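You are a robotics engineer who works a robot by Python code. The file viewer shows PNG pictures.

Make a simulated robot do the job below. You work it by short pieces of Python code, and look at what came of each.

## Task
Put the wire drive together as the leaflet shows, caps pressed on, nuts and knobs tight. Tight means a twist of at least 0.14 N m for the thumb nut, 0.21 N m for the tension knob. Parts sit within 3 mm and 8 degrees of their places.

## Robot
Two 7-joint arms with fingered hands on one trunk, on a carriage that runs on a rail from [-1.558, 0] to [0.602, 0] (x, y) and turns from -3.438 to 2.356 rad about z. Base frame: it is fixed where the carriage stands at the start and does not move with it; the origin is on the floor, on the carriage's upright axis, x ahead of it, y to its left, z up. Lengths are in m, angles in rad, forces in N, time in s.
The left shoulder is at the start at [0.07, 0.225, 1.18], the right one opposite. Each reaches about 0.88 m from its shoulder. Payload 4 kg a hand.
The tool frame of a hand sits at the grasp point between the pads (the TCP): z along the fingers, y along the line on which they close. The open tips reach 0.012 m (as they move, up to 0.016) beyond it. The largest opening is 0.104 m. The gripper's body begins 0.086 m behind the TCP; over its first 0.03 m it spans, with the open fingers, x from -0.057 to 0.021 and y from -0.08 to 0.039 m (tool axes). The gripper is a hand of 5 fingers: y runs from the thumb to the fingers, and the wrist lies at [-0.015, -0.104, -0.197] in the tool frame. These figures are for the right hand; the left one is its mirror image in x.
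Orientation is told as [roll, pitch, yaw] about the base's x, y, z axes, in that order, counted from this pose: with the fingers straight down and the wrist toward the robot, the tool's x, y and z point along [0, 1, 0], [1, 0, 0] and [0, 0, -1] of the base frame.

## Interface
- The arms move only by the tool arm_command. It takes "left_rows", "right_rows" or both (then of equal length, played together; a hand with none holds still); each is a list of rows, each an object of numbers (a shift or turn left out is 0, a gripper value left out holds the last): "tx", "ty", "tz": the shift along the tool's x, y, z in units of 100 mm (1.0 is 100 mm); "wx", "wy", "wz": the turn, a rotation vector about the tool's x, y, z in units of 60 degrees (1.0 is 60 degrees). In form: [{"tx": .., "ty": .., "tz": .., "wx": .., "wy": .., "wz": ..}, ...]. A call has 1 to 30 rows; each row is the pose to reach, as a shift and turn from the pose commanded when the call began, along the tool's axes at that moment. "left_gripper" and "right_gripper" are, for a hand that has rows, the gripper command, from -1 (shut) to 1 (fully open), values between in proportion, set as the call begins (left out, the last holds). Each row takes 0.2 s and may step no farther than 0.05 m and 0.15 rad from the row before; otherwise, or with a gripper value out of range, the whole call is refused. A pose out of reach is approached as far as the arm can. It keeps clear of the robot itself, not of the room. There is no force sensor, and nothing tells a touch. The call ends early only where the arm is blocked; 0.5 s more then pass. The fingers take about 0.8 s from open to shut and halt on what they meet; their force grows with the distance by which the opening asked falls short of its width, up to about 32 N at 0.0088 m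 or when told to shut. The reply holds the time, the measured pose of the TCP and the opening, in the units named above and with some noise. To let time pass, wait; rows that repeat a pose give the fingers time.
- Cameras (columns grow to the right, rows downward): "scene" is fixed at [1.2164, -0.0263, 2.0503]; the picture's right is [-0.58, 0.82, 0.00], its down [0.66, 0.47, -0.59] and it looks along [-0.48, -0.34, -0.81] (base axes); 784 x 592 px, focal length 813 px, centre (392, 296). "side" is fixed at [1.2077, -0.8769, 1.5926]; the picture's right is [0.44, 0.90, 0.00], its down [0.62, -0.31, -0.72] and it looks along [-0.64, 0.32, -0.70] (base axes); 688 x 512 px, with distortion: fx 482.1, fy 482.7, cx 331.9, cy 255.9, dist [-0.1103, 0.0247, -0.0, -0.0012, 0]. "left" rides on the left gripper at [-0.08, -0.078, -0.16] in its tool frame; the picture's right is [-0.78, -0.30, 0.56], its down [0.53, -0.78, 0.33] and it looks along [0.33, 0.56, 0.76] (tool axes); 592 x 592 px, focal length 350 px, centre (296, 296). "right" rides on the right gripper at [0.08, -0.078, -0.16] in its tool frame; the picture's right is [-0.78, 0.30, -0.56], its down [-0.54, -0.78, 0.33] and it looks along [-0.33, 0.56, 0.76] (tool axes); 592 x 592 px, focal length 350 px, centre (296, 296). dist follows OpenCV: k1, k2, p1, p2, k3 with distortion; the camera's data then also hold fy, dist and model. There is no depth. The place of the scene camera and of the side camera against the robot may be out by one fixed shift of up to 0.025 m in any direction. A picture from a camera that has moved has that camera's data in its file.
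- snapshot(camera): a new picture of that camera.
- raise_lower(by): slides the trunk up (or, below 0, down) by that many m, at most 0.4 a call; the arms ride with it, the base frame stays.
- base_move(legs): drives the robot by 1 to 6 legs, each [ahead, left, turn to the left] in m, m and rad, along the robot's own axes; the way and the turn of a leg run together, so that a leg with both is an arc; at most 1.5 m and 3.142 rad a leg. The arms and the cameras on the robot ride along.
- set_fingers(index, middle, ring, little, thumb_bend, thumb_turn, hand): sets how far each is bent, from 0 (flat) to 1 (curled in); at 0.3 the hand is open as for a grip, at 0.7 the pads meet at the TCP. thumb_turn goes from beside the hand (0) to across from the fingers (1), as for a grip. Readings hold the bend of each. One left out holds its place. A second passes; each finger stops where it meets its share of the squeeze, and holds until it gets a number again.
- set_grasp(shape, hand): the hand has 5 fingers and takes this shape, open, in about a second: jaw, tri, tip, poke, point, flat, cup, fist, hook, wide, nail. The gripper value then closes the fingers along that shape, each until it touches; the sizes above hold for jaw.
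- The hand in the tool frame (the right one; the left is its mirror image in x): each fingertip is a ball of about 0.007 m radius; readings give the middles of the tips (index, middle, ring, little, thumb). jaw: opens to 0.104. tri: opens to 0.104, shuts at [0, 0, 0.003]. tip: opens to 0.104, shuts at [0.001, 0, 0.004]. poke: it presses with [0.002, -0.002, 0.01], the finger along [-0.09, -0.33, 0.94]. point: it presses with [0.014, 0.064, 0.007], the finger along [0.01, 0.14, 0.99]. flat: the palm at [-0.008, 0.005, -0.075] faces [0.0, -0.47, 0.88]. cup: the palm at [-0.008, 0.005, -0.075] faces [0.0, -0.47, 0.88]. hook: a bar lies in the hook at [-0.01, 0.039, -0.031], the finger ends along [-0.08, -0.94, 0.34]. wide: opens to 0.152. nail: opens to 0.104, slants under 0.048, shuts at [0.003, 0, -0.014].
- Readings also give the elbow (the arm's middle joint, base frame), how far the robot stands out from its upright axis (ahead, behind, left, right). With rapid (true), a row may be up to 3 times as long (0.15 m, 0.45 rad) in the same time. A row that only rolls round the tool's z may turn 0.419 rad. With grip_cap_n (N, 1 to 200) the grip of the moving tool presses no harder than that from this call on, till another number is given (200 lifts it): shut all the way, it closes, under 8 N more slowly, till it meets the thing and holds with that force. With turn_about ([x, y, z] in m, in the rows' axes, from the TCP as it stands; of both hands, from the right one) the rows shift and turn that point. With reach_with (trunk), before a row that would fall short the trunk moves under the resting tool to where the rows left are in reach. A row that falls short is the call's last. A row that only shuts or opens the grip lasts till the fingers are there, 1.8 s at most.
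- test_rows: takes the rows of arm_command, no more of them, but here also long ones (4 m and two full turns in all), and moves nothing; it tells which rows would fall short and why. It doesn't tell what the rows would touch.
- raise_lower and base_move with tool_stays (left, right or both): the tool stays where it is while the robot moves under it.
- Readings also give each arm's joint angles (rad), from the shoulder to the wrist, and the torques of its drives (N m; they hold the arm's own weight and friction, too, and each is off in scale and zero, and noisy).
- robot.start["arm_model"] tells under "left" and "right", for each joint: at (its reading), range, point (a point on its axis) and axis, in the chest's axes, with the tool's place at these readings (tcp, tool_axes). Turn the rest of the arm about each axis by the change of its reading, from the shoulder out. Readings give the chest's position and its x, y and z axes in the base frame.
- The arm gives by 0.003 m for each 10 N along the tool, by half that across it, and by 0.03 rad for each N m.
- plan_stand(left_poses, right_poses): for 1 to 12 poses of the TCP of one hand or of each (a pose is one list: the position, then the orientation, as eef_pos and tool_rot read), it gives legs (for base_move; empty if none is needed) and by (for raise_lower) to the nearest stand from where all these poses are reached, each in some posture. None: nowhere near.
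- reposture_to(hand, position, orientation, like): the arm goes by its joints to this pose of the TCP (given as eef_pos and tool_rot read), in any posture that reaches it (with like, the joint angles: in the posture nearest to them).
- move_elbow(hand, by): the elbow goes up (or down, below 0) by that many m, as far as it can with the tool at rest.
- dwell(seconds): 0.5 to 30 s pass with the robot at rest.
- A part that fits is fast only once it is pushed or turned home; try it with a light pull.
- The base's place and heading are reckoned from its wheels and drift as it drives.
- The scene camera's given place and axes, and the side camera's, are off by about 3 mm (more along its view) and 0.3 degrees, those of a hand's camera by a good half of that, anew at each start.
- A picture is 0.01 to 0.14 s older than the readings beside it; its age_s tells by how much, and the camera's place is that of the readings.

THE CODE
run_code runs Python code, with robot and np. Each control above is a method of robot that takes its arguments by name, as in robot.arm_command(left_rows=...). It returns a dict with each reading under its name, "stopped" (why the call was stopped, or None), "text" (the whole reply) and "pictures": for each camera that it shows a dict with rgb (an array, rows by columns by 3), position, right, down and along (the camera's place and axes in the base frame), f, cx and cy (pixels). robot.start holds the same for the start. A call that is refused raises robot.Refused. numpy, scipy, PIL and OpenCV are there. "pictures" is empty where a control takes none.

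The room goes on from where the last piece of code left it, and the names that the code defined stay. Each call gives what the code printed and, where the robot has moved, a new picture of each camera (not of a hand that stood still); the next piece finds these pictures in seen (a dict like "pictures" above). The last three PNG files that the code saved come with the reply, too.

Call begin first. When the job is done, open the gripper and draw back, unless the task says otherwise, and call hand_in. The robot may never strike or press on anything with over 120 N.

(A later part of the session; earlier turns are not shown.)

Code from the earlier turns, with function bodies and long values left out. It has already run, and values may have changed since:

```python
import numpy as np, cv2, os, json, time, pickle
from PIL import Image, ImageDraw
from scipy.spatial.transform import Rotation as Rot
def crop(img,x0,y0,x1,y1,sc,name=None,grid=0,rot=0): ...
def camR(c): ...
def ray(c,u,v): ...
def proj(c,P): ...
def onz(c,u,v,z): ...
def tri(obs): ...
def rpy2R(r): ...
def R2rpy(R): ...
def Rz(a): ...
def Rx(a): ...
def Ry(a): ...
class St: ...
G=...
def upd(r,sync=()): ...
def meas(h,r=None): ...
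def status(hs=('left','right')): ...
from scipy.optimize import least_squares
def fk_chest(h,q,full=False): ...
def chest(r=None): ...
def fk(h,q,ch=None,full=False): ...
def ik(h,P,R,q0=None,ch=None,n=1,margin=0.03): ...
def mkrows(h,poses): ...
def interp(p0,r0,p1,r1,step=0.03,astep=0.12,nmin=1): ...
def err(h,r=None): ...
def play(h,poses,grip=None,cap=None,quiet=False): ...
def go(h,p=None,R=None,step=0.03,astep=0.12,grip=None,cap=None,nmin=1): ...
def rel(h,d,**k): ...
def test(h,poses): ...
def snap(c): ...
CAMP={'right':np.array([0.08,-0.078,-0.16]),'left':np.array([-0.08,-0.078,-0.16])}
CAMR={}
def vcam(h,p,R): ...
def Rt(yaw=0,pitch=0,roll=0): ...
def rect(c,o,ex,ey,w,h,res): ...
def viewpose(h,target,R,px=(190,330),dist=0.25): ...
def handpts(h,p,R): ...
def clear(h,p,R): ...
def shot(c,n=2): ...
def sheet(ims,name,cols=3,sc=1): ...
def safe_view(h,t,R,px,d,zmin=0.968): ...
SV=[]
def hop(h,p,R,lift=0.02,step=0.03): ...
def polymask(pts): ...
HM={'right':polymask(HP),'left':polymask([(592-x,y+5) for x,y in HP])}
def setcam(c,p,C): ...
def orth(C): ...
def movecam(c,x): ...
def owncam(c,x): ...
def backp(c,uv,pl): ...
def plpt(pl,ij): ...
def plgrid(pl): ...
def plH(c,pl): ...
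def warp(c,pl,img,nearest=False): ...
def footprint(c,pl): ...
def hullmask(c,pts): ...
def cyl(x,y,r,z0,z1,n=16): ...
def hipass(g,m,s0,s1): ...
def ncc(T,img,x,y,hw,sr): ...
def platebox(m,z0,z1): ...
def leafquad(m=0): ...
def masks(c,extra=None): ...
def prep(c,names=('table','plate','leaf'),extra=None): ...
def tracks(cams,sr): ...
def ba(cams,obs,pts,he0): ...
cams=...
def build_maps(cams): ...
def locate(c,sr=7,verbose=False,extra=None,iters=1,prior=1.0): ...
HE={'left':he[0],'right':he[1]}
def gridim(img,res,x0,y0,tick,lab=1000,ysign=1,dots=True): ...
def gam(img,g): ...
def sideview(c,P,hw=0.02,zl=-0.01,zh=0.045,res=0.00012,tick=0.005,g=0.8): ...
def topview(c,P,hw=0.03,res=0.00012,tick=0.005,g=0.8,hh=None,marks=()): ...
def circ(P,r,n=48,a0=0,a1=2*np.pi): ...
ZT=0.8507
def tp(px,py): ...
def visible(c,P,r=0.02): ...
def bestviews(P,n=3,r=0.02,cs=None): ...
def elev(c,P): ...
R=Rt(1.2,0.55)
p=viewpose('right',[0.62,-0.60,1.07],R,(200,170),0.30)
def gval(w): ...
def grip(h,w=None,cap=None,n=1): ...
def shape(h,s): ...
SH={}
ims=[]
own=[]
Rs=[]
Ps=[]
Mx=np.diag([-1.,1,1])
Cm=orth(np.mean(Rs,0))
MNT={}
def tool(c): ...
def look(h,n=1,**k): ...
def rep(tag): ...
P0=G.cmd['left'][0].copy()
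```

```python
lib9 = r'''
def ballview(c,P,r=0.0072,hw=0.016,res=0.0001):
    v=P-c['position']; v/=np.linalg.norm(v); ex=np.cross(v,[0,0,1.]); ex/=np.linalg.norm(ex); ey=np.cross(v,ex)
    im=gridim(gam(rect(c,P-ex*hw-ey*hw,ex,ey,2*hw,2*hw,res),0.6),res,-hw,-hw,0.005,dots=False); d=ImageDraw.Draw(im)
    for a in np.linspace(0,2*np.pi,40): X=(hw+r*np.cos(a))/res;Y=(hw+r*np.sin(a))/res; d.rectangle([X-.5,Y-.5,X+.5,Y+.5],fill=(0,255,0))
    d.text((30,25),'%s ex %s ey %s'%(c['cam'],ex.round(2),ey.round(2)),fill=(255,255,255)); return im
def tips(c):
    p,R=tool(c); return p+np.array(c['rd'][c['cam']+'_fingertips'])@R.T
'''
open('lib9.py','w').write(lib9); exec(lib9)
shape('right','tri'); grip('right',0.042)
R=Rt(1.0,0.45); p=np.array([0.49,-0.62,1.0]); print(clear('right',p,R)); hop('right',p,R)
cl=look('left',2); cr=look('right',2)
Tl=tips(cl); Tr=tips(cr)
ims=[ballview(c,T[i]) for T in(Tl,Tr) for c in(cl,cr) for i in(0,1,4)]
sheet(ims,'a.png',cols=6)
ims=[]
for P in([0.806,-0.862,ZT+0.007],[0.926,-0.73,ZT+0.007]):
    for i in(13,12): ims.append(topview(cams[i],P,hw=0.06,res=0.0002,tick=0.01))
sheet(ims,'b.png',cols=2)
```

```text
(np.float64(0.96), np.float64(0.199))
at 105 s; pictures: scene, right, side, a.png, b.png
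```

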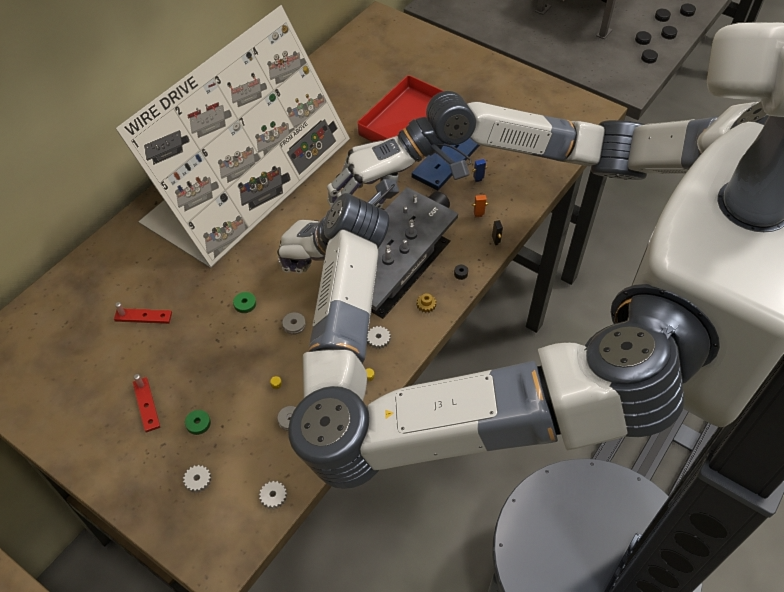

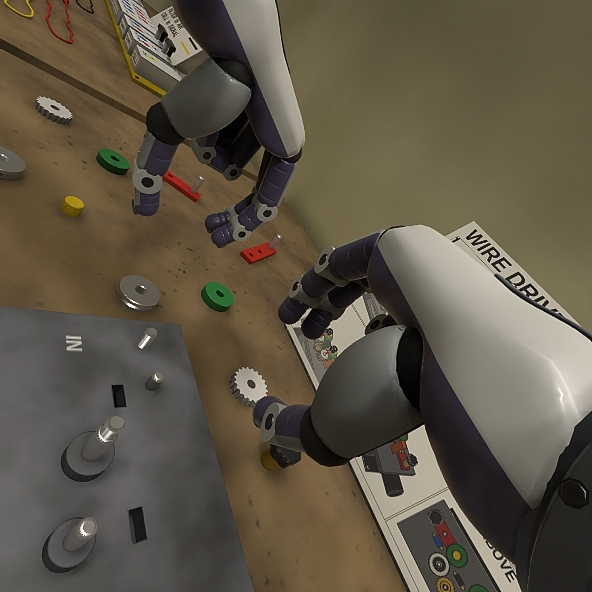

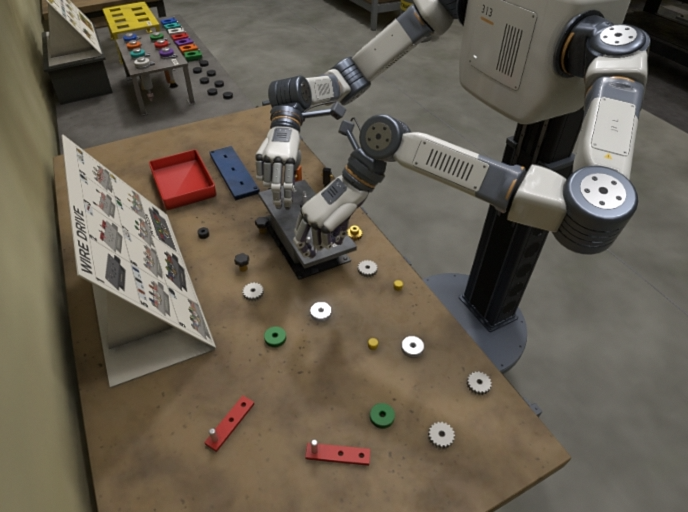

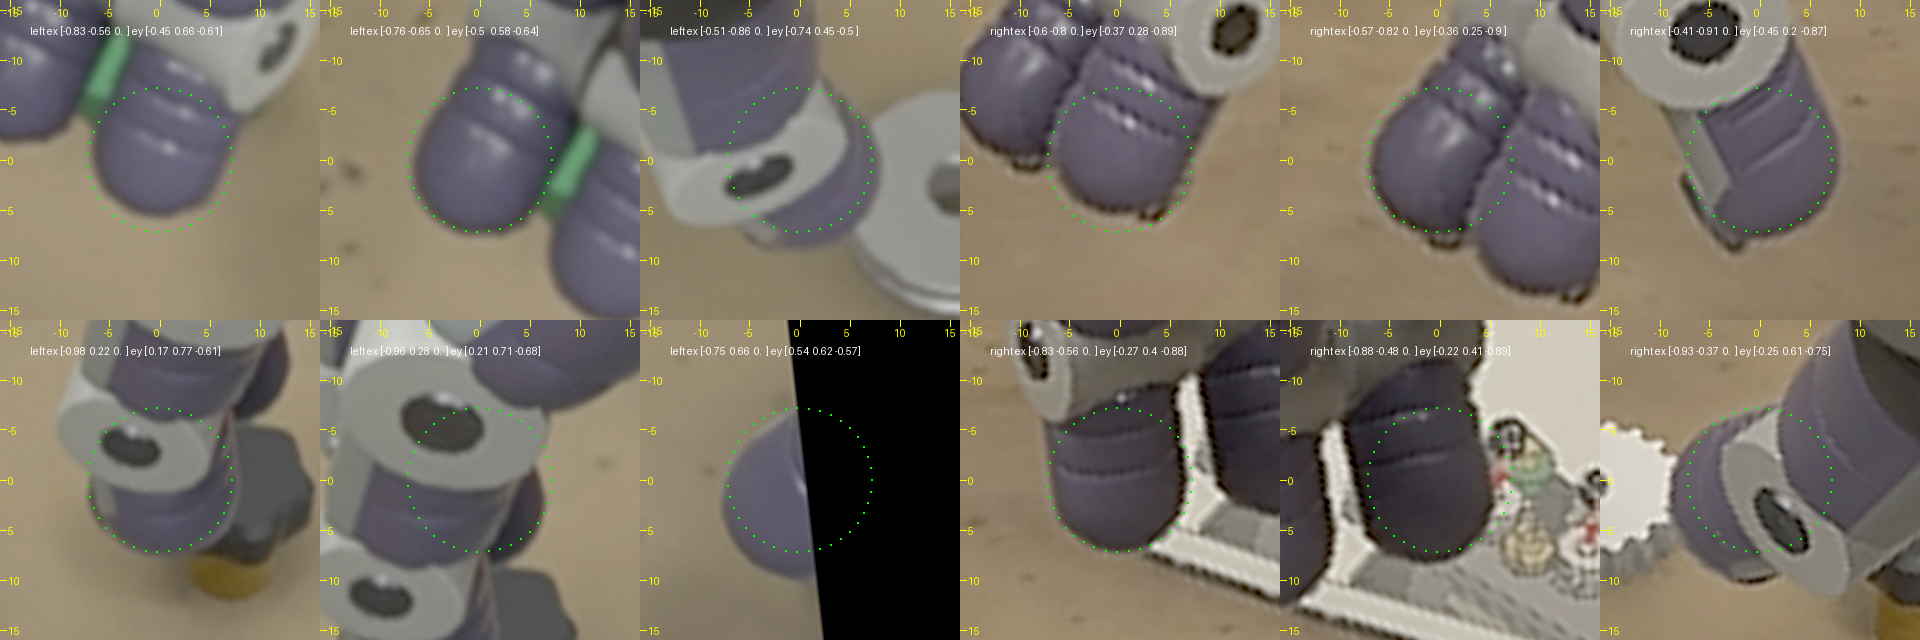

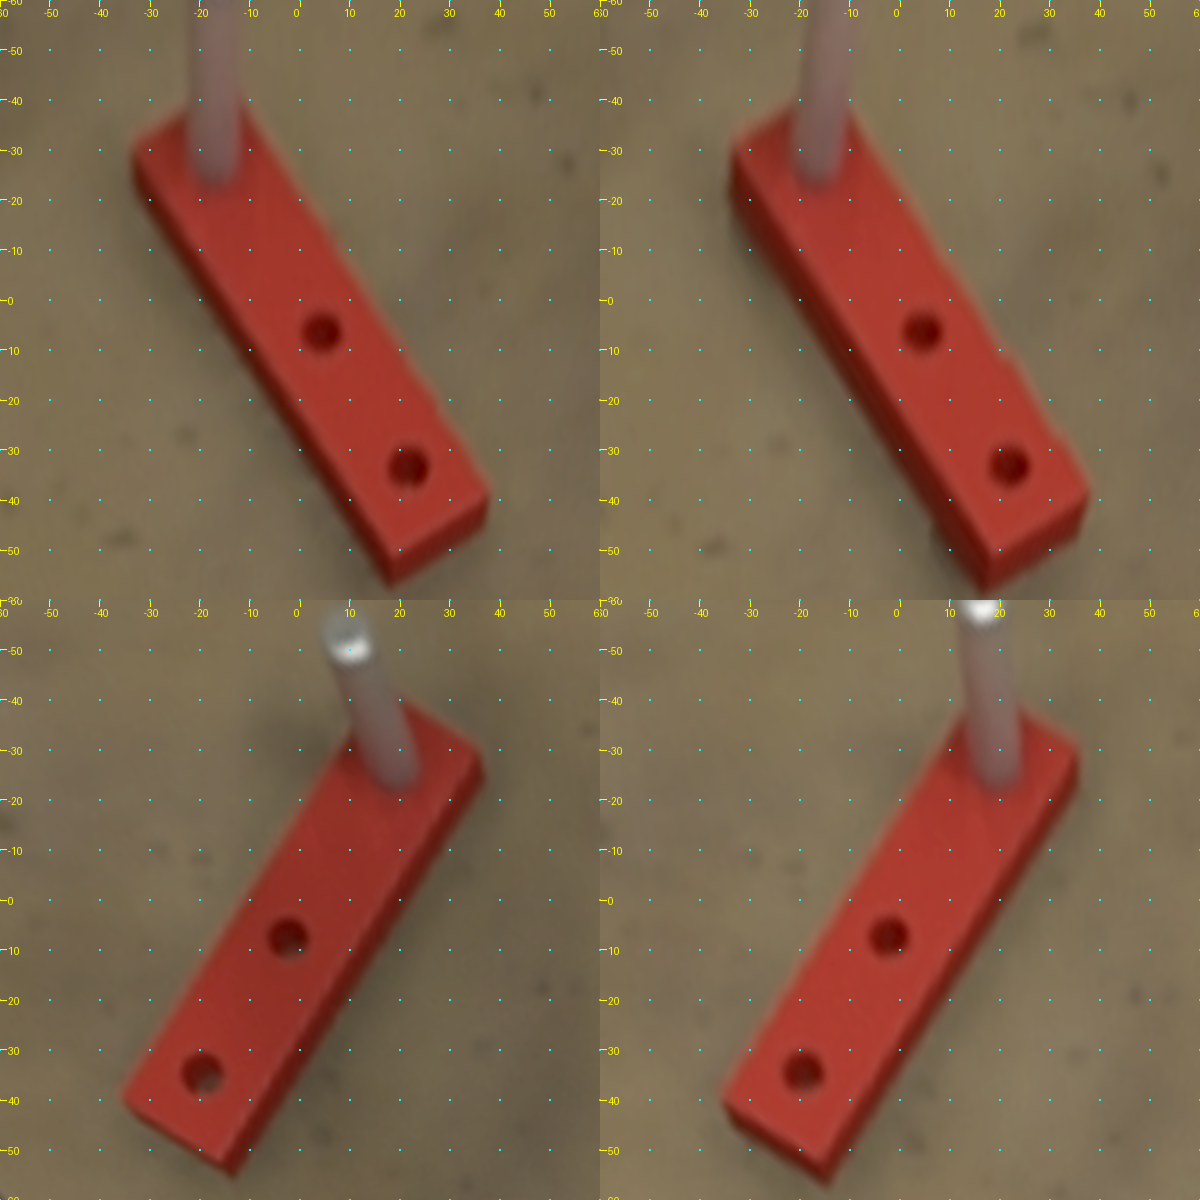

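```python
lib10 = r'''
from scipy.ndimage import map_coordinates
def e_circ(c0,r,n=40,sel=None):
    a=np.arange(n)*2*np.pi/n; u=np.c_[np.cos(a),np.sin(a),0*a]; t=np.c_[-np.sin(a),np.cos(a),0*a]
    P=np.array(c0,float)+r*u; k=np.ones(n,bool) if sel is None else sel(P,u)
    return P[k],t[k]
def e_line(a,b,sp=0.002,m=0.0015):
    a=np.array(a,float);b=np.array(b,float);L=np.linalg.norm(b-a);t=(b-a)/L
    s=np.linspace(m,L-m,max(2,int(L/sp))); return a+s[:,None]*t,np.tile(t,(len(s),1))
def facing(e,P,u,th):
    v=e-P; v/=np.linalg.norm(v,axis=1,keepdims=True); return (v*u).sum(1)>th
def e_cyl(e,x,y,r,z0,z1,top=True,bottom=True,sides=True,n=48,near=True):
    E=[]
    if top: E.append(e_circ((x,y,z1),r,n,None if near else (lambda P,u:facing(e,P,-u,0.0))))
    if bottom: E.append(e_circ((x,y,z0),r,n,lambda P,u:facing(e,P,u,0.15)))
    if sides:
        v=e[:2]-[x,y]; d=np.linalg.norm(v)
        if d>r*1.5:
            a=np.arctan2(v[1],v[0]); b=np.arccos(r/d)
            for s in(-1,1):
                q=np.array([x+r*np.cos(a+s*b),y+r*np.sin(a+s*b)]); E.append(e_line((*q,z0),(*q,z1),0.0015))
    return E
def e_box(e,lo,hi,sp=0.002,top=True):
    lo=np.array(lo,float);hi=np.array(hi,float);E=[]
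    vis={(a,s):(e[a]>hi[a]+0.012 if s else e[a]<lo[a]-0.012) for a in range(3) for s in(0,1)}
    for a in range(3):
        b,c=[k for k in range(3) if k!=a]
        for sb in(0,1):
            for sc in(0,1):
                if not(vis[b,sb] or vis[c,sc]): continue
                if not top and c==2 and sc==1: continue
                p=np.zeros(3);p[b]=(lo,hi)[sb][b];p[c]=(lo,hi)[sc][c];q=p.copy();p[a]=lo[a];q[a]=hi[a]
                E.append(e_line(p,q,sp))
    return E
def cat(E): return np.concatenate([e[0] for e in E]),np.concatenate([e[1] for e in E])
def hid_cyl(e,P,x,y,r,z0,z1):
    "points whose line of sight crosses an upright cylinder"
    s=np.linspace(0,1,14); out=np.zeros(len(P),bool)
    for z in z0+(z1-z0)*s:
        t=(z-P[:,2])/(e[2]-P[:,2]); Q=P+t[:,None]*(e-P)
        out|=(t>1e-4)&(np.hypot(Q[:,0]-x,Q[:,1]-y)<r)
    return out
def m_arm(e):
    # origin: pivot hole, underside; +x toward the end hole
    P,T=cat(e_box(e,(-0.0517,-0.012,0),(0.0437,0.012,0.007))+[e_circ((0,0,0.007),0.0043,32),e_circ((0.032,0,0.007),0.0043,32)])
    k=~hid_cyl(e,P,-0.0398,0,0.0065,0.007,0.038); return P[k],T[k]
def fingerseg(c,hand_cam):
    "capsules (world) of the fingers of the hand that carries hand_cam"
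    p,R=tool(hand_cam); h=hand_cam['cam']; F=np.array(hand_cam['rd'][h+'_fingertips']); sh=hand_cam['rd'][h+'_shape']; S=[]
    for i in ((0,1) if sh in('tri','jaw') else (0,)):
        t=F[i]; a=t+[0,0.012,-0.0105]; b=np.array([t[0]*0.9,0.5*t[1]+0.033,-0.031]); k=np.array([t[0]*0.8,0.034,-0.075])
        S+=[(t,a,0.0078),(a,b,0.0092),(b,k,0.0095)]
    t=F[4]; a=t+[0,-0.007,-0.017]; b=np.array([0,0.45*t[1]-0.027,-0.05]); k=np.array([0,-0.025,-0.095])
    S+=[(t,a,0.0085),(a,b,0.0105),(b,k,0.018)]
    sg=1 if h=='left' else -1
    for i in ((2,3) if sh=='tri' else (1,2,3)):
        t=F[i]; a=t+[0,0.004,0.016]; b=a+[0,0.026,0]; S+=[(t,a,0.009),(a,b,0.009),(b,b+[0,0,-0.04],0.009)]
    return [(p+R@a,p+R@b,r) for a,b,r in S]
def segmask(c,S,pad=0.001):
    m=np.zeros((592,592),np.uint8)
    for a,b,r in S:
        for s in np.linspace(0,1,10):
            P=a+(b-a)*s; z=(P-c['position'])@c['along']
            if z>0.03:
                uv=proj(c,P); d=np.linalg.norm(P-c['position'])
                if np.abs(uv).max()<2000: cv2.circle(m,tuple(int(v) for v in np.round(uv)),int((r+pad)*c['f']/z*(d/z)**0.5+1),1,-1)
    return m>0
BP=[(592,330),(560,308),(520,280),(498,268),(440,225),(415,220),(385,224),(365,235),(365,300),(378,322),(345,340),(315,375),(300,412),(298,450),(320,470),(345,468),(415,435),(440,490),(512,565),(515,592),(592,592)]
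BM={'right':polymask(BP),'left':polymask([(592-x,y+5) for x,y in BP])}
def occl(c,cs):
    m=np.zeros((592,592),bool)
    if c['rd'][c['cam']+'_shape']=='jaw' : m|=HM[c['cam']]
    else: m|=BM[c['cam']]|segmask(c,fingerseg(c,c))
    for o in cs:
        if o['cam']!=c['cam'] and o['rd']['time']==c['rd']['time']: m|=segmask(c,fingerseg(c,o))
    return m
def edge_obs(c,P,T,sr,occ,thr=5,feat=None):
    uv=proj(c,P); t=proj(c,P+T*1e-4)-uv; t/=np.linalg.norm(t,axis=1,keepdims=True)+1e-12; n=np.c_[-t[:,1],t[:,0]]
    ok=(uv>5).all(1)&(uv<586).all(1); ui=np.clip(np.round(uv).astype(int),0,591); ok&=~occ[ui[:,1],ui[:,0]]
    if 'sm' not in c: c['sm']=cv2.GaussianBlur(c['rgb'].astype(np.float32),(0,0),0.6 if c['cam']=='right' else 0.3)
    s=np.arange(-sr-1,sr+1.01,0.25); X=uv[:,None,:]+s[None,:,None]*n[:,None,:]
    img=c['sm'] if feat is None else feat(c['sm'])
    V=np.stack([np.mean([map_coordinates(img[...,k],[X[...,1]+d*t[:,1:2],X[...,0]+d*t[:,0:1]],order=1) for d in(-0.7,0,0.7)],0) for k in range(img.shape[2])],-1)
    g=np.linalg.norm(V[:,4:]-V[:,:-4],axis=2); s=s[2:-2]
    pk=np.zeros_like(g); pk[:,1:-1]=(g[:,1:-1]>=g[:,2:])&(g[:,1:-1]>=g[:,:-2])
    sc=pk*g*np.exp(-0.5*(s/(0.8*sr))**2); j=sc.argmax(1); i=np.arange(len(P)); ok&=(sc.max(1)>0)&(g[i,j]>thr)
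    off=np.zeros(len(P))
    for a in np.nonzero(ok)[0]:
        lo,hi=max(0,j[a]-3),min(len(s),j[a]+4); w=np.maximum(g[a,lo:hi]-0.7*g[a,j[a]],0); off[a]=(w*s[lo:hi]).sum()/w.sum()
    return ok,uv+off[:,None]*n,n,np.minimum(g[i,j]/25,1)**0.5
def fit(model,cs,p,R,sig=(3e-3,3e-3,1e-5,1e-5,1e-5,0.05),srs=(5,3,2,1.5),prior=None,feat=None,verbose=True,occs=None):
    "sig: prior spread of the shift (world) and the turn (world); 1e-5 fixes it"
    p=np.array(p,float); pp,Rp=prior or (p.copy(),R.copy()); sig=np.array(sig); occs=occs or [occl(c,cs) for c in cs]
    for sr in srs:
        O=[]
        for c,oc in zip(cs,occs):
            P,T=model(R.T@(c['position']-p)); ok,U,n,w=edge_obs(c,p+P@R.T,T@R.T,sr,oc,feat=feat); O.append((c,P[ok],U[ok],n[ok],w[ok]))
        def f(x,raw=False):
            Rn=Rot.from_rotvec(x[3:]).as_matrix()@R; pn=p+x[:3]
            r=[((proj(c,pn+P@Rn.T)-U)*n).sum(1)*(1 if raw else w/0.4) for c,P,U,n,w in O]
            if raw: return r
            r=np.concatenate(r); k=max(1,sr/2); r=np.sign(r)*np.sqrt(np.log1p((r/k)**2))*k
            return np.r_[r,2*np.r_[pn-pp,Rot.from_matrix(Rn@Rp.T).as_rotvec()]/sig]
        s=least_squares(f,np.zeros(6),x_scale=[1e-3]*3+[0.03]*3); r=f(s.x,True)
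        R=Rot.from_rotvec(s.x[3:]).as_matrix()@R; p=p+s.x[:3]
    G.fitq=[(len(a),float(np.median(np.abs(a))) if len(a) else 9) for a in r]; G.fitO=O
    if verbose: print('fit p',p.round(5),'rv deg',np.degrees(Rot.from_matrix(R).as_euler('xyz')).round(2),'n/med',[(a,round(b,2)) for a,b in G.fitq])
    return p,R
def overlay(c,model,p,R,hw=50,sc=6,cs=(),ctr=None,extra=(),g=0.8):
    u,v=np.round(proj(c,p if ctr is None else ctr)).astype(int); im=crop(gam(c['rgb'],g),u-hw,v-hw,u+hw,v+hw,sc); d=ImageDraw.Draw(im)
    if model is not None:
        P,T=model(R.T@(c['position']-p)); uv=proj(c,p+P@R.T); oc=occl(c,cs)
        for a in uv:
            X,Y=(a-[u-hw,v-hw]+0.5)*sc; i=np.clip(np.round(a).astype(int),0,591)
            d.rectangle([X-.6,Y-.6,X+.6,Y+.6],fill=(255,0,255) if oc[i[1],i[0]] else (0,255,255))
    for E in extra:
        for a in proj(c,E):
            X,Y=(a-[u-hw,v-hw]+0.5)*sc; d.rectangle([X-.6,Y-.6,X+.6,Y+.6],fill=(255,255,0))
    return im
'''
open('lib10.py','w').write(lib10); exec(lib10)
for c in cams:
    if 'rd' not in c: c['rd']=cams[0]['rd']
OBJ={}
OBJ['armA']=fit(m_arm,[cams[13],cams[12]],[0.8015,-0.8556,ZT],Rz(np.arctan2(0.0269,-0.0173)))
OBJ['armB']=fit(m_arm,[cams[13],cams[12]],[0.9282,-0.7226,ZT],Rz(np.arctan2(0.0272,0.0172)))
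sheet([overlay(cams[i],m_arm,*OBJ[k]) for k in('armA','armB') for i in(13,12)],'a.png',cols=2)
def chest_at(x,hd,z): return np.array([x,0,z]),Rz(hd)
yB=np.arctan2(*OBJ['armB'][1][1::-1,0]); yA=np.arctan2(*OBJ['armA'][1][1::-1,0])-np.pi; print(yA,yB)
for ch in [chest(),chest_at(0.47,-1.57,1.15),chest_at(0.6,-1.57,1.15),chest_at(0.6,-2.2,1.15),chest_at(0.6,-2.5,1.15)]:
    print(ch[0],np.arctan2(ch[1][1,0],ch[1][0,0]))
    for k,y in(('armA',yA),('armB',yB)):
        e,q=ik('left',OBJ[k][0]+[0,0,0.011],Rt(y),ch=ch)[0]; print('  ',k,round(e,3),q)
```

```text
fit p [ 0.8017 -0.8549  0.8507] rv deg [ -0.     0.   122.77] n/med [(242, 0.2), (241, 0.17)]
fit p [ 0.9282 -0.7223  0.8507] rv deg [ 0.    0.   57.69] n/med [(239, 0.19), (241, 0.22)]
-0.9987653944913029 1.0069594424297685
[ 0.4708 -0.0005  1.269 ] -1.56309647896715
   armA 0.985 [ 1.2924  0.2765 -2.5356  0.1294 -2.8323 -0.7513 -1.6806]
   armB 0.0 [ 1.1422  0.5283 -1.295   0.6324 -2.4845  1.0708 -1.8016]
[0.47 0.   1.15] -1.57
   armA 0.842 [ 1.4311  0.3198 -2.5356  0.1091 -2.8323 -0.94   -1.6052]
   armB 0.0 [ 1.2787  0.676  -1.2544  0.9103 -2.4479  1.3255 -1.8417]
[0.6  0.   1.15] -1.57
   armA 1.219 [ 1.6913  0.3404 -2.39    0.968  -1.5711  0.1353 -2.972 ]
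   armB 0.0 [ 1.2746  0.5272 -1.2765  1.0487 -2.5061  1.5171 -1.6305]
[0.6  0.   1.15] -2.2
   armA 0.989 [ 2.0235  1.3398 -2.5356  1.3659 -1.8295  0.3167 -2.972 ]
   armB 0.0 [ 1.1295  1.6136 -1.4198  1.6141 -2.2228  1.3792 -1.3416]
[0.6  0.   1.15] -2.5
   armA 0.0 [-0.7771  1.8082 -0.4173  0.6888 -2.8028 -0.9879 -1.6043]
   armB 0.0 [ 1.2627  2.0574 -1.7169  1.6715 -2.1608  1.1998 -1.3434]
at 105 s; pictures: a.png
```

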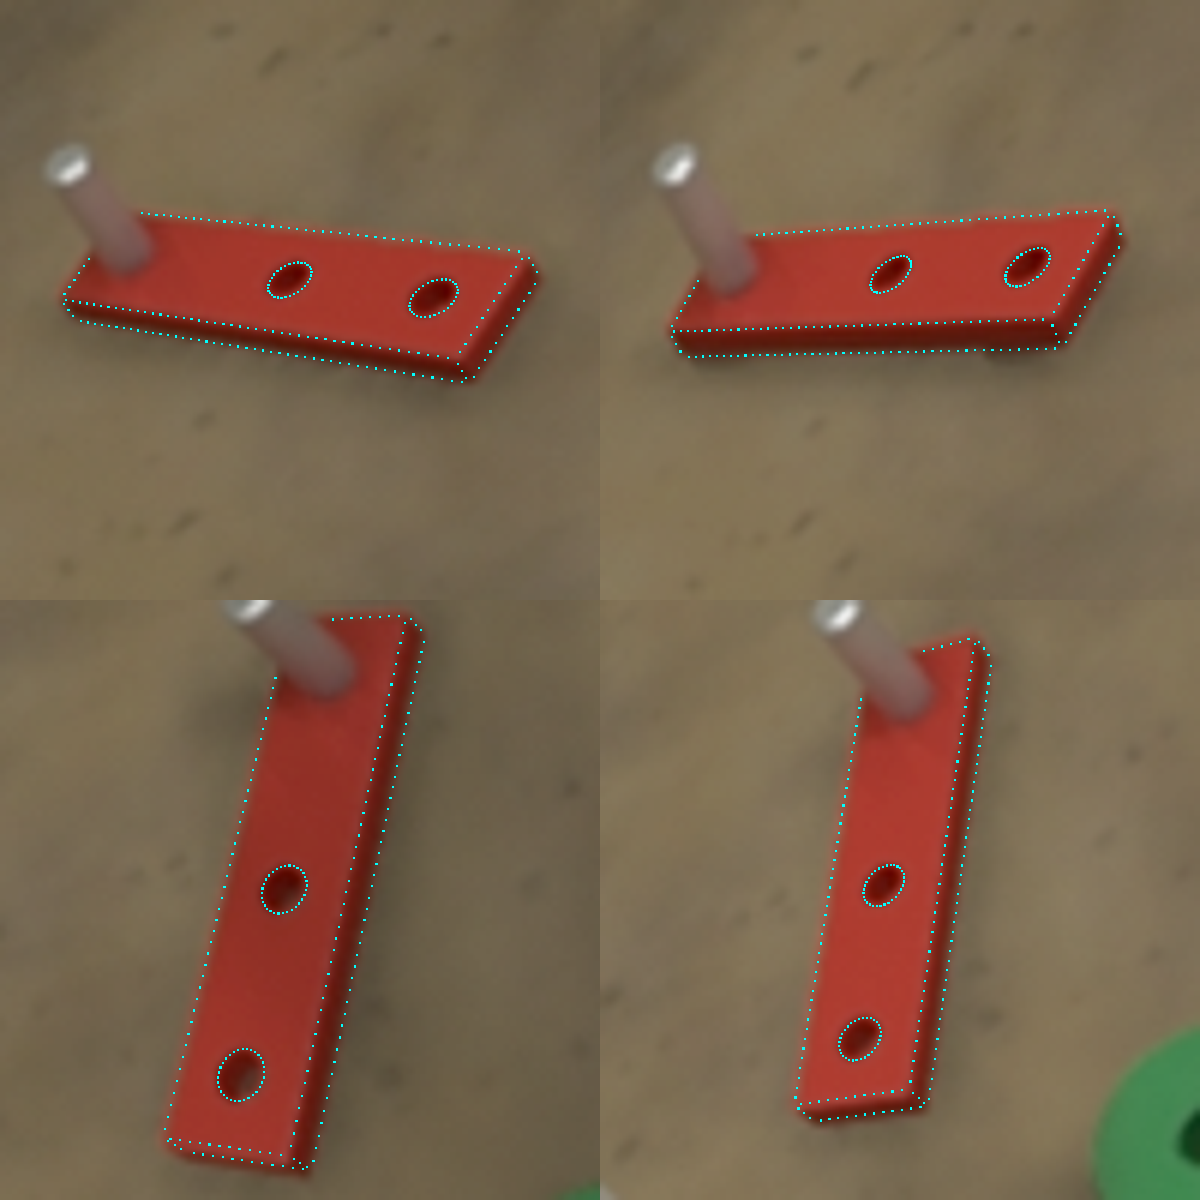

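```python
hop('right',np.array([0.20,-0.50,1.10]),Rt(0.3,0.1))
hop('left',np.array([0.78,-0.50,1.18]),Rt(0,0))
q=np.array(G.last['left_joint angles']); print(q)
e,ql=ik('left',np.array([0.78,-0.50,1.18]),Rt(0,0),q0=[0.9,0.9,-0.9,2.0,0.7,-1.3,0.7])[0]; print(e,ql)
try:
    r=upd(robot.reposture_to(hand='left',position=[0.78,-0.50,1.18],orientation=[0,0,-np.pi/2],like=[float(a) for a in ql]))
    print(r['text']); G.cmd['left']=(np.array([0.78,-0.50,1.18]),Rt(0,0)); print(err('left'))
except robot.Refused as ex: print('refused',ex)
```

```text
[ 1.431  1.251 -1.042  2.124 -1.881  1.492 -2.327]
3.0760890780023747e-06 [ 1.1213  1.1444 -0.6595  2.1189  1.1791 -1.6447  0.7595]
time: 116.1
left_eef_pos: [0.7799, -0.4991, 1.1804]
left_tool_rot: [-0.005, -0.001, -1.569]
left_gripper_width: 0.0421
left_shape: tri
left_bend: [0.54, 0.54, 0.95, 0.96, 0.53, 1.0]
left_fingertips: [[-0.0093, 0.0272, 0.005], [0.0089, 0.028, 0.0041], [0.0252, -0.0077, -0.055], [0.0366, -0.0077, -0.0624], [0.0006, -0.0288, 0.0038]]
left_joint angles: [1.108, 1.14, -0.646, 2.121, 1.176, -1.648, 0.761]
left_joint torques: [12.75, 4.19, 7.62, 0.54, -0.33, 0.66, 0.0]
left_elbow: [1.0025, -0.2142, 1.2168]
right_eef_pos: [0.1988, -0.5017, 1.101]
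right_tool_rot: [0.001, -0.098, -1.268]
right_gripper_width: 0.0425
right_shape: tri
right_bend: [0.54, 0.54, 0.95, 0.96, 0.53, 1.0]
right_fingertips: [[0.009, 0.0281, 0.0049], [-0.0097, 0.0279, 0.0029], [-0.0247, -0.0068, -0.0551], [-0.0357, -0.0087, -0.0617], [-0.0004, -0.0288, 0.0017]]
right_joint angles: [0.559, 1.042, -0.284, 2.213, 1.037, -1.429, 0.45]
right_joint torques: [9.86, 6.93, 6.87, 1.96, -0.38, 0.78, 0.0]
right_elbow: [-0.0419, -0.1843, 1.1311]
trunk travel left (down, up): [-0.764, 0.176]
robot x, y, heading: [0.4717, 0.0034, -1.559]
stands out: [0.565, 0.228, 0.608, 2.25]
chest position: [0.4706, -0.0004, 1.2692]
chest axes: [[0.0077, -1.0, 0.0001], [1.0, 0.0077, 0.0], [0.0, 0.0001, 1.0]]
(array([-0.0001,  0.0009,  0.0004]), array([-0.001 ,  0.005 ,  0.0018]))
at 116 s; pictures: scene, right, left, side
```

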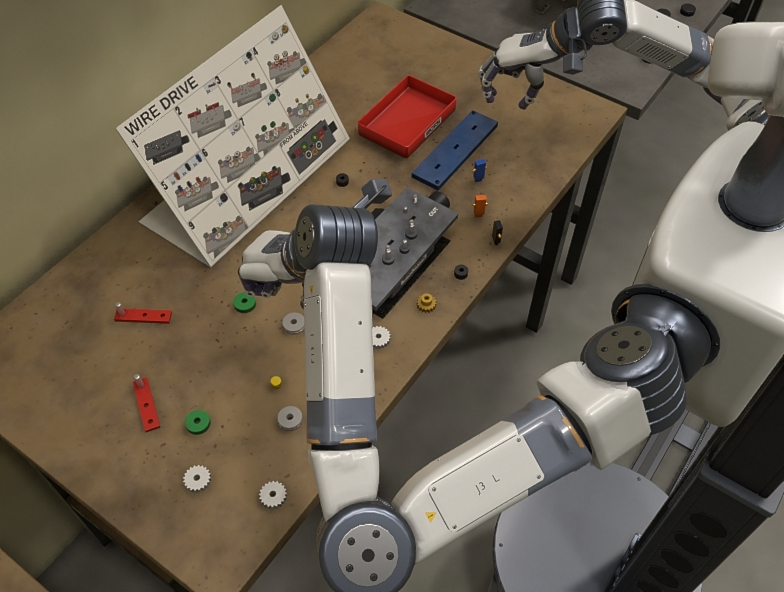

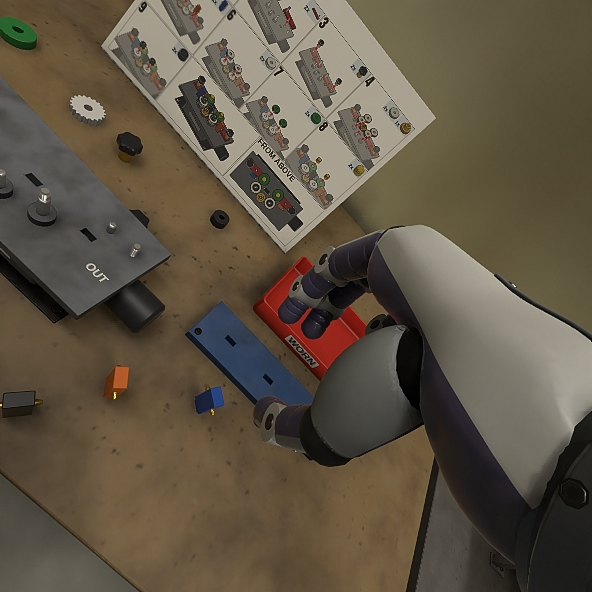

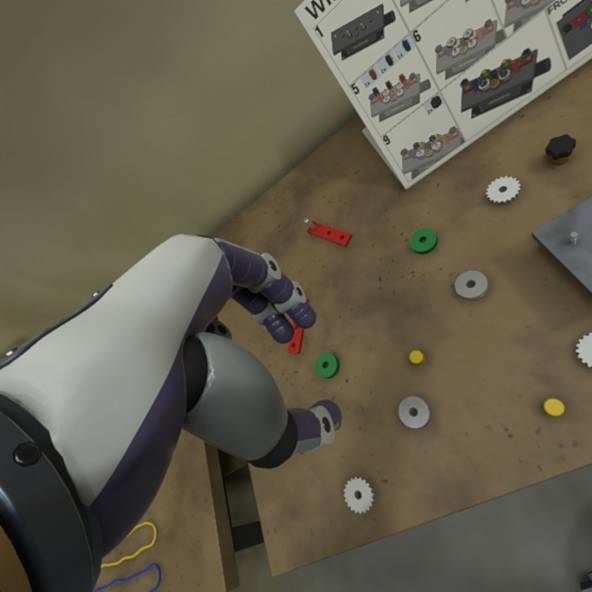

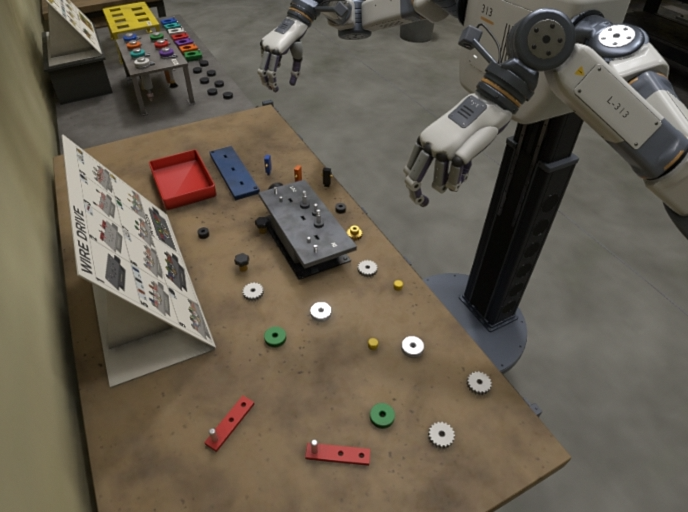

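```python
lib11 = r'''
def rv(R): return Rot.from_matrix(R).as_rotvec()
def VR_(w): return Rot.from_rotvec(w).as_matrix()
def tocmd(p,R):
    "map pose -> robot's own frame"
    return G.Tw[0].T@(np.asarray(p,float)-G.Tw[1]),G.Tw[0].T@R
def mhop(h,p,R,lift=0.02,step=0.03): return hop(h,*tocmd(p,R),lift=lift,step=step)
def mgo(h,p,R,**k): return go(h,*tocmd(p,R),**k)
def mrel(h,d,w=None,about=None,**k):
    pc,Rc=G.cmd[h]; d=G.Tw[0].T@np.array(d,float)
    if w is not None: Rc=VR_(G.Tw[0].T@np.array(w,float))@Rc
    return go(h,pc+d,Rc,**k)
def servo(h,p,R,tol=0.0004,tolz=0.0006,tolr=0.005,n=5,off=None,c=None,verbose=True,gain=0.9):
    "bring the tool point off (tool frame) to p, by the hand's own camera"
    off=np.zeros(3) if off is None else off
    for i in range(n+1):
        if c is None: c=look(h)
        pt,Rt_=tool(c); e=np.asarray(p)-(pt+Rt_@off); w=rv(R@Rt_.T)
        if (np.hypot(*e[:2])<tol and abs(e[2])<tolz and np.linalg.norm(w)<tolr) or i==n: break
        if np.linalg.norm(e)>0.02: print('servo: far off',e); break
        if np.linalg.norm(w)<tolr*0.5: w=w*0
        g=1.0 if i==0 else gain
        mrel(h,g*(e-np.cross(w,Rt_@off)),g*w,step=0.006); c=None
    if verbose: print('servo',h,'it',i,'err mm',(-e*1000).round(2),'mrad',(-w*1000).round(1))
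    return c
def lag(c):
    pt,Rt_=tool(c); pc,Rc=G.cmd[c['cam']]; pc=G.Tw[0]@pc+G.Tw[1]; return (pt-pc)*1000,rv(Rt_@(G.Tw[0]@Rc).T)*1000
def jac(h,r=None):
    r=r or G.last; P,R,pts,axs=fk(h,r[h+'_joint angles'],chest(r),True)
    return np.r_[np.cross(axs,P-pts).T,axs.T]
def wrench(h,r0,r1=None):
    "force and torque that the hand puts on the world, from the change of drive torques"
    r1=r1 or G.last; d=np.array(r1[h+'_joint torques'])-np.array(r0[h+'_joint torques']); W=np.array([1,1,1.5,1.5,6,6,10.])
    return np.linalg.lstsq(jac(h,r1).T*W[:,None],d*W,rcond=None)[0]
def trunk(by):
    upd(robot.raise_lower(by=by))
    for h in('left','right'): G.cmd[h]=meas(h)
'''
open('lib11.py','w').write(lib11); exec(lib11)
trunk(-0.05)
pB,RB=OBJ['armB']; gp=pB+RB@np.array([-0.003,0,0]); Rg=Rt(yB)
print(test('left',[(gp+[0,0,0.08],Rg),(gp+[0,0,0.01],Rg)]))
hop('left',gp+[0,0,0.08],Rg)
go('left',gp+[0,0,0.035],Rg,step=0.012)
c=servo('left',gp+[0,0,0.03],Rg)
OBJ['armB']=fit(m_arm,[c],pB,RB); status(('left',))
overlay(c,m_arm,*OBJ['armB'],hw=100,sc=5).save('a.png')
```

```text
every row is in reach
left fingertips at the last pose, as now bent (base frame): [[0.947, -0.747, 0.857], [0.957, -0.731, 0.857], [0.936, -0.699, 0.916], [0.941, -0.689, 0.923], [0.904, -0.709, 0.858]]
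locate left {'table': 65} med 0.414 inl 46 dx mm [-1.4  0.8  1.  -1.4  0.1 -0.2]
servo left it 5 err mm [-0.2   0.57  0.59] mrad [-6.4  4.8  7.9]
fit p [ 0.9282 -0.7223  0.8507] rv deg [ 0.    0.   57.69] n/med [(0, 9)]
left pos [0.9265, -0.7241, 0.8806] rot [-0.006, -0.001, -0.557] w 0.0421 tri q [1.1, 0.565, -0.939, 0.81, 0.442, -1.286, 1.232] elbow [0.8701, -0.3377, 1.0967]
t 124.7 base [0.4717, 0.0034, -1.559] chest [0.4709, -0.0014, 1.2204]
at 125 s; pictures: scene, right, left, side, a.png
```

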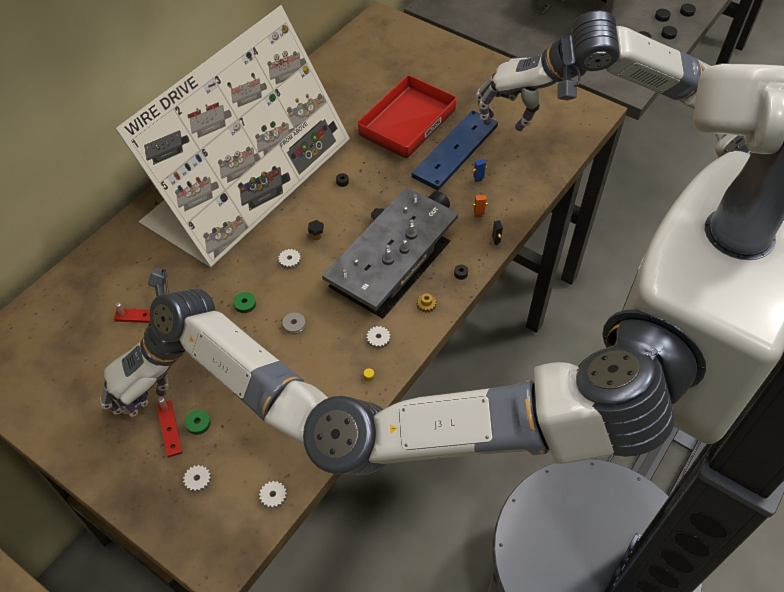

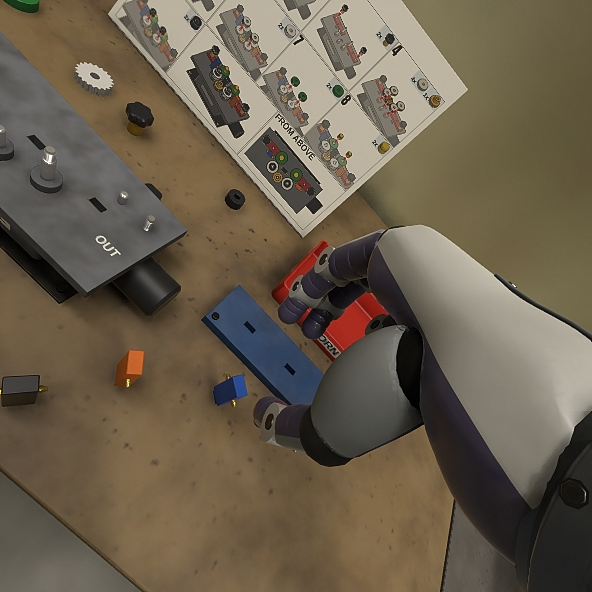

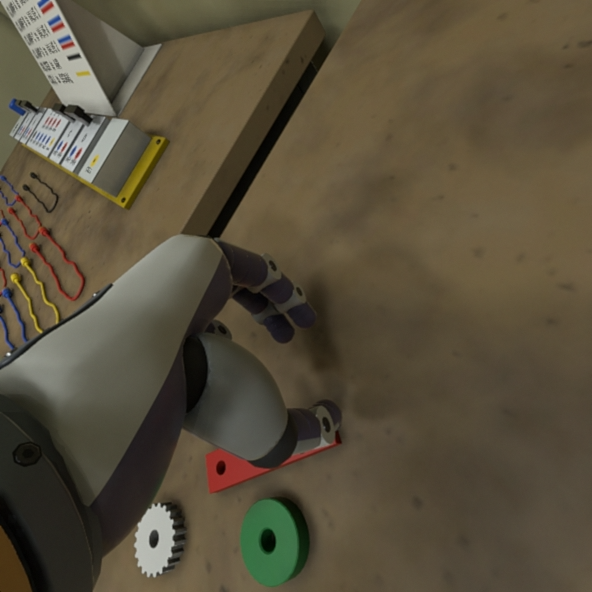

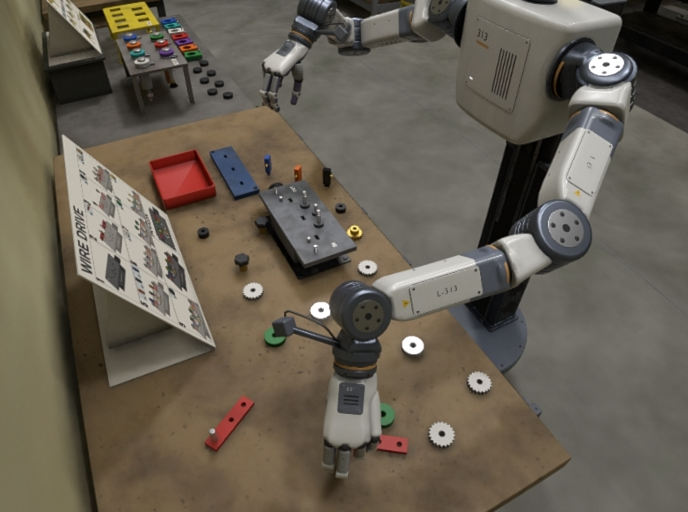

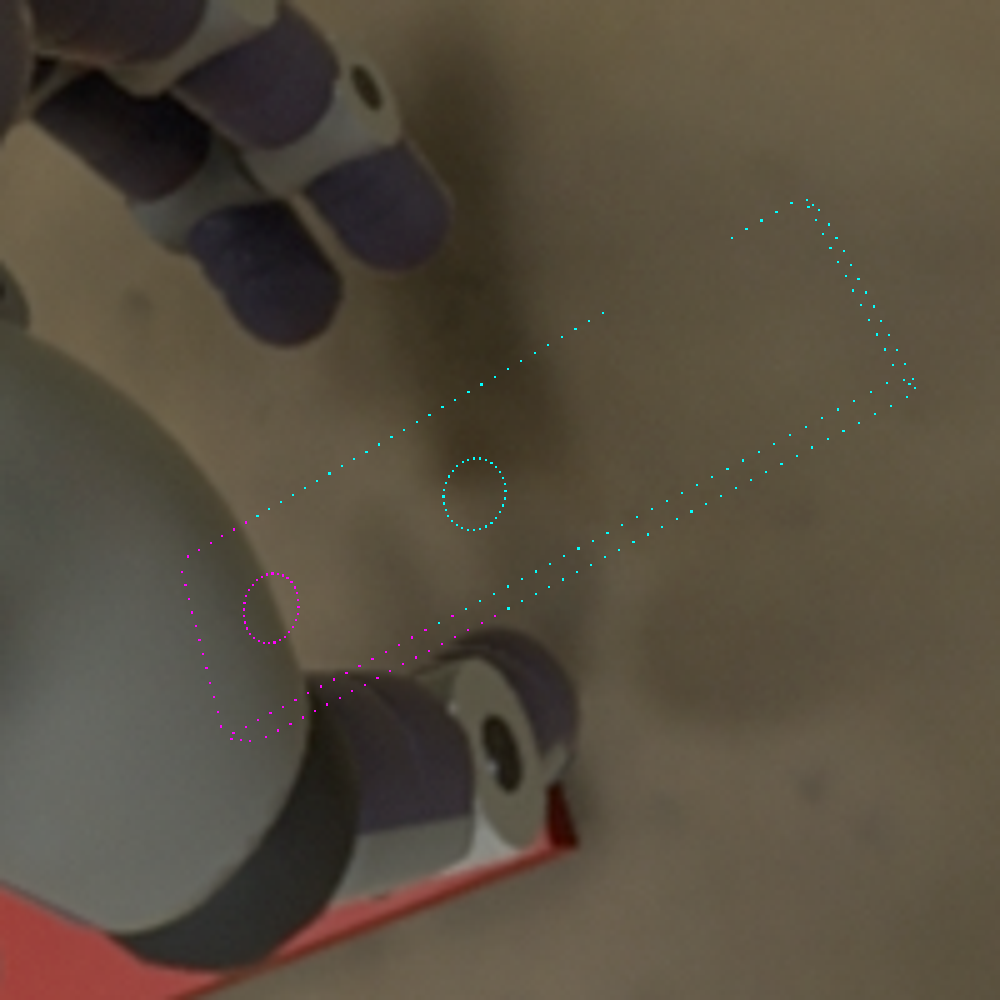

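```python
fs=sorted(os.listdir('pics'),key=lambda f:os.path.getmtime('pics/'+f)); print(len(fs),fs[-30:])
print(G.cmd['left'],lag(c))
```

```text
332 ['008_right.json', '191_left.json', '048_right.json', '209_left.json', '133_left.png', '194_right.json', '079_right.json', '151_left.png', '149_left.json', '022_right.json', '067_right.json', '115_side.png', '012_right.json', '020_right.png', '072_right.png', '144_right.json', '157_left.png', '001_scene.json', '025_right.png', '046_right.json', '000_right.json', '203_left.png', '194_right.png', '000_side.png', '008_right.png', '161_left.json', '012_scene.json', '069_right.png', '084_left.png', '017_right.png']
(array([ 0.925 , -0.7258,  0.8805]), array([[ 0.5327,  0.8463, -0.0077],
       [ 0.8463, -0.5327, -0.0006],
       [-0.0046, -0.0062, -1.    ]])) (array([1.3992, 1.5786, 0.8334]), array([-5.837 , -2.9493,  5.8949]))
at 125 s; pictures: none, as the robot has not moved
```

```python
fs=sorted(f for f in os.listdir('pics') if f.endswith('left.png')); print(fs[-10:])
for f in fs[-9:]: print(f,open('pics/'+f[:-3]+'json').read()[:400])
sheet([Image.open('pics/'+f).convert('RGB') for f in fs[-8:]],'a.png',cols=4,sc=0.8)
```

```text
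['191_left.png', '194_left.png', '198_left.png', '203_left.png', '205_left.png', '207_left.png', '209_left.png', '211_left.png', '213_left.png', '214_left.png']
194_left.png {"position": [0.5404, -0.5234, 1.1474], "right": [-0.7766, 0.295, -0.5566], "down": [0.5336, 0.7776, -0.3325], "along": [0.3347, -0.5553, -0.7613], "f": 349.6, "cx": 296.0, "cy": 296.0, "age_s": 0.075}
198_left.png {"position": [0.7006, -0.4214, 1.3396], "right": [-0.7796, 0.2928, -0.5537], "down": [0.5309, 0.7778, -0.3363], "along": [0.3322, -0.5561, -0.7618], "f": 349.6, "cx": 296.0, "cy": 296.0, "age_s": 0.074}
203_left.png {"position": [0.8201, -0.749, 1.0462], "right": [-0.6637, -0.4971, -0.559], "down": [-0.3691, 0.8676, -0.3332], "along": [0.6506, -0.0148, -0.7592], "f": 349.6, "cx": 296.0, "cy": 296.0, "age_s": 0.071}
205_left.png {"position": [0.8184, -0.752, 1.0386], "right": [-0.6629, -0.4982, -0.5588], "down": [-0.3693, 0.867, -0.3349], "along": [0.6513, -0.0157, -0.7586], "f": 349.6, "cx": 296.0, "cy": 296.0, "age_s": 0.072}
207_left.png {"position": [0.818, -0.7534, 1.0402], "right": [-0.6674, -0.4937, -0.5575], "down": [-0.3709, 0.8696, -0.3261], "along": [0.6457, -0.0109, -0.7635], "f": 349.6, "cx": 296.0, "cy": 296.0, "age_s": 0.09}
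209_left.png {"position": [0.8175, -0.7526, 1.04], "right": [-0.6643, -0.4974, -0.5579], "down": [-0.3686, 0.8673, -0.3344], "along": [0.6502, -0.0165, -0.7596], "f": 349.6, "cx": 296.0, "cy": 296.0, "age_s": 0.091}
211_left.png {"position": [0.8193, -0.7519, 1.04], "right": [-0.6623, -0.5062, -0.5524], "down": [-0.3777, 0.8623, -0.3374], "along": [0.6471, -0.0148, -0.7623], "f": 349.6, "cx": 296.0, "cy": 296.0, "age_s": 0.092}
213_left.png {"position": [0.8201, -0.7508, 1.041], "right": [-0.6637, -0.506, -0.5509], "down": [-0.3795, 0.8624, -0.335], "along": [0.6447, -0.0133, -0.7643], "f": 349.6, "cx": 296.0, "cy": 296.0, "age_s": 0.093}
214_left.png {"position": [0.8201, -0.7508, 1.041], "right": [-0.6637, -0.506, -0.5509], "down": [-0.3795, 0.8624, -0.335], "along": [0.6447, -0.0133, -0.7643], "f": 349.6, "cx": 296.0, "cy": 296.0, "age_s": 0.093}
at 125 s; pictures: a.png
```

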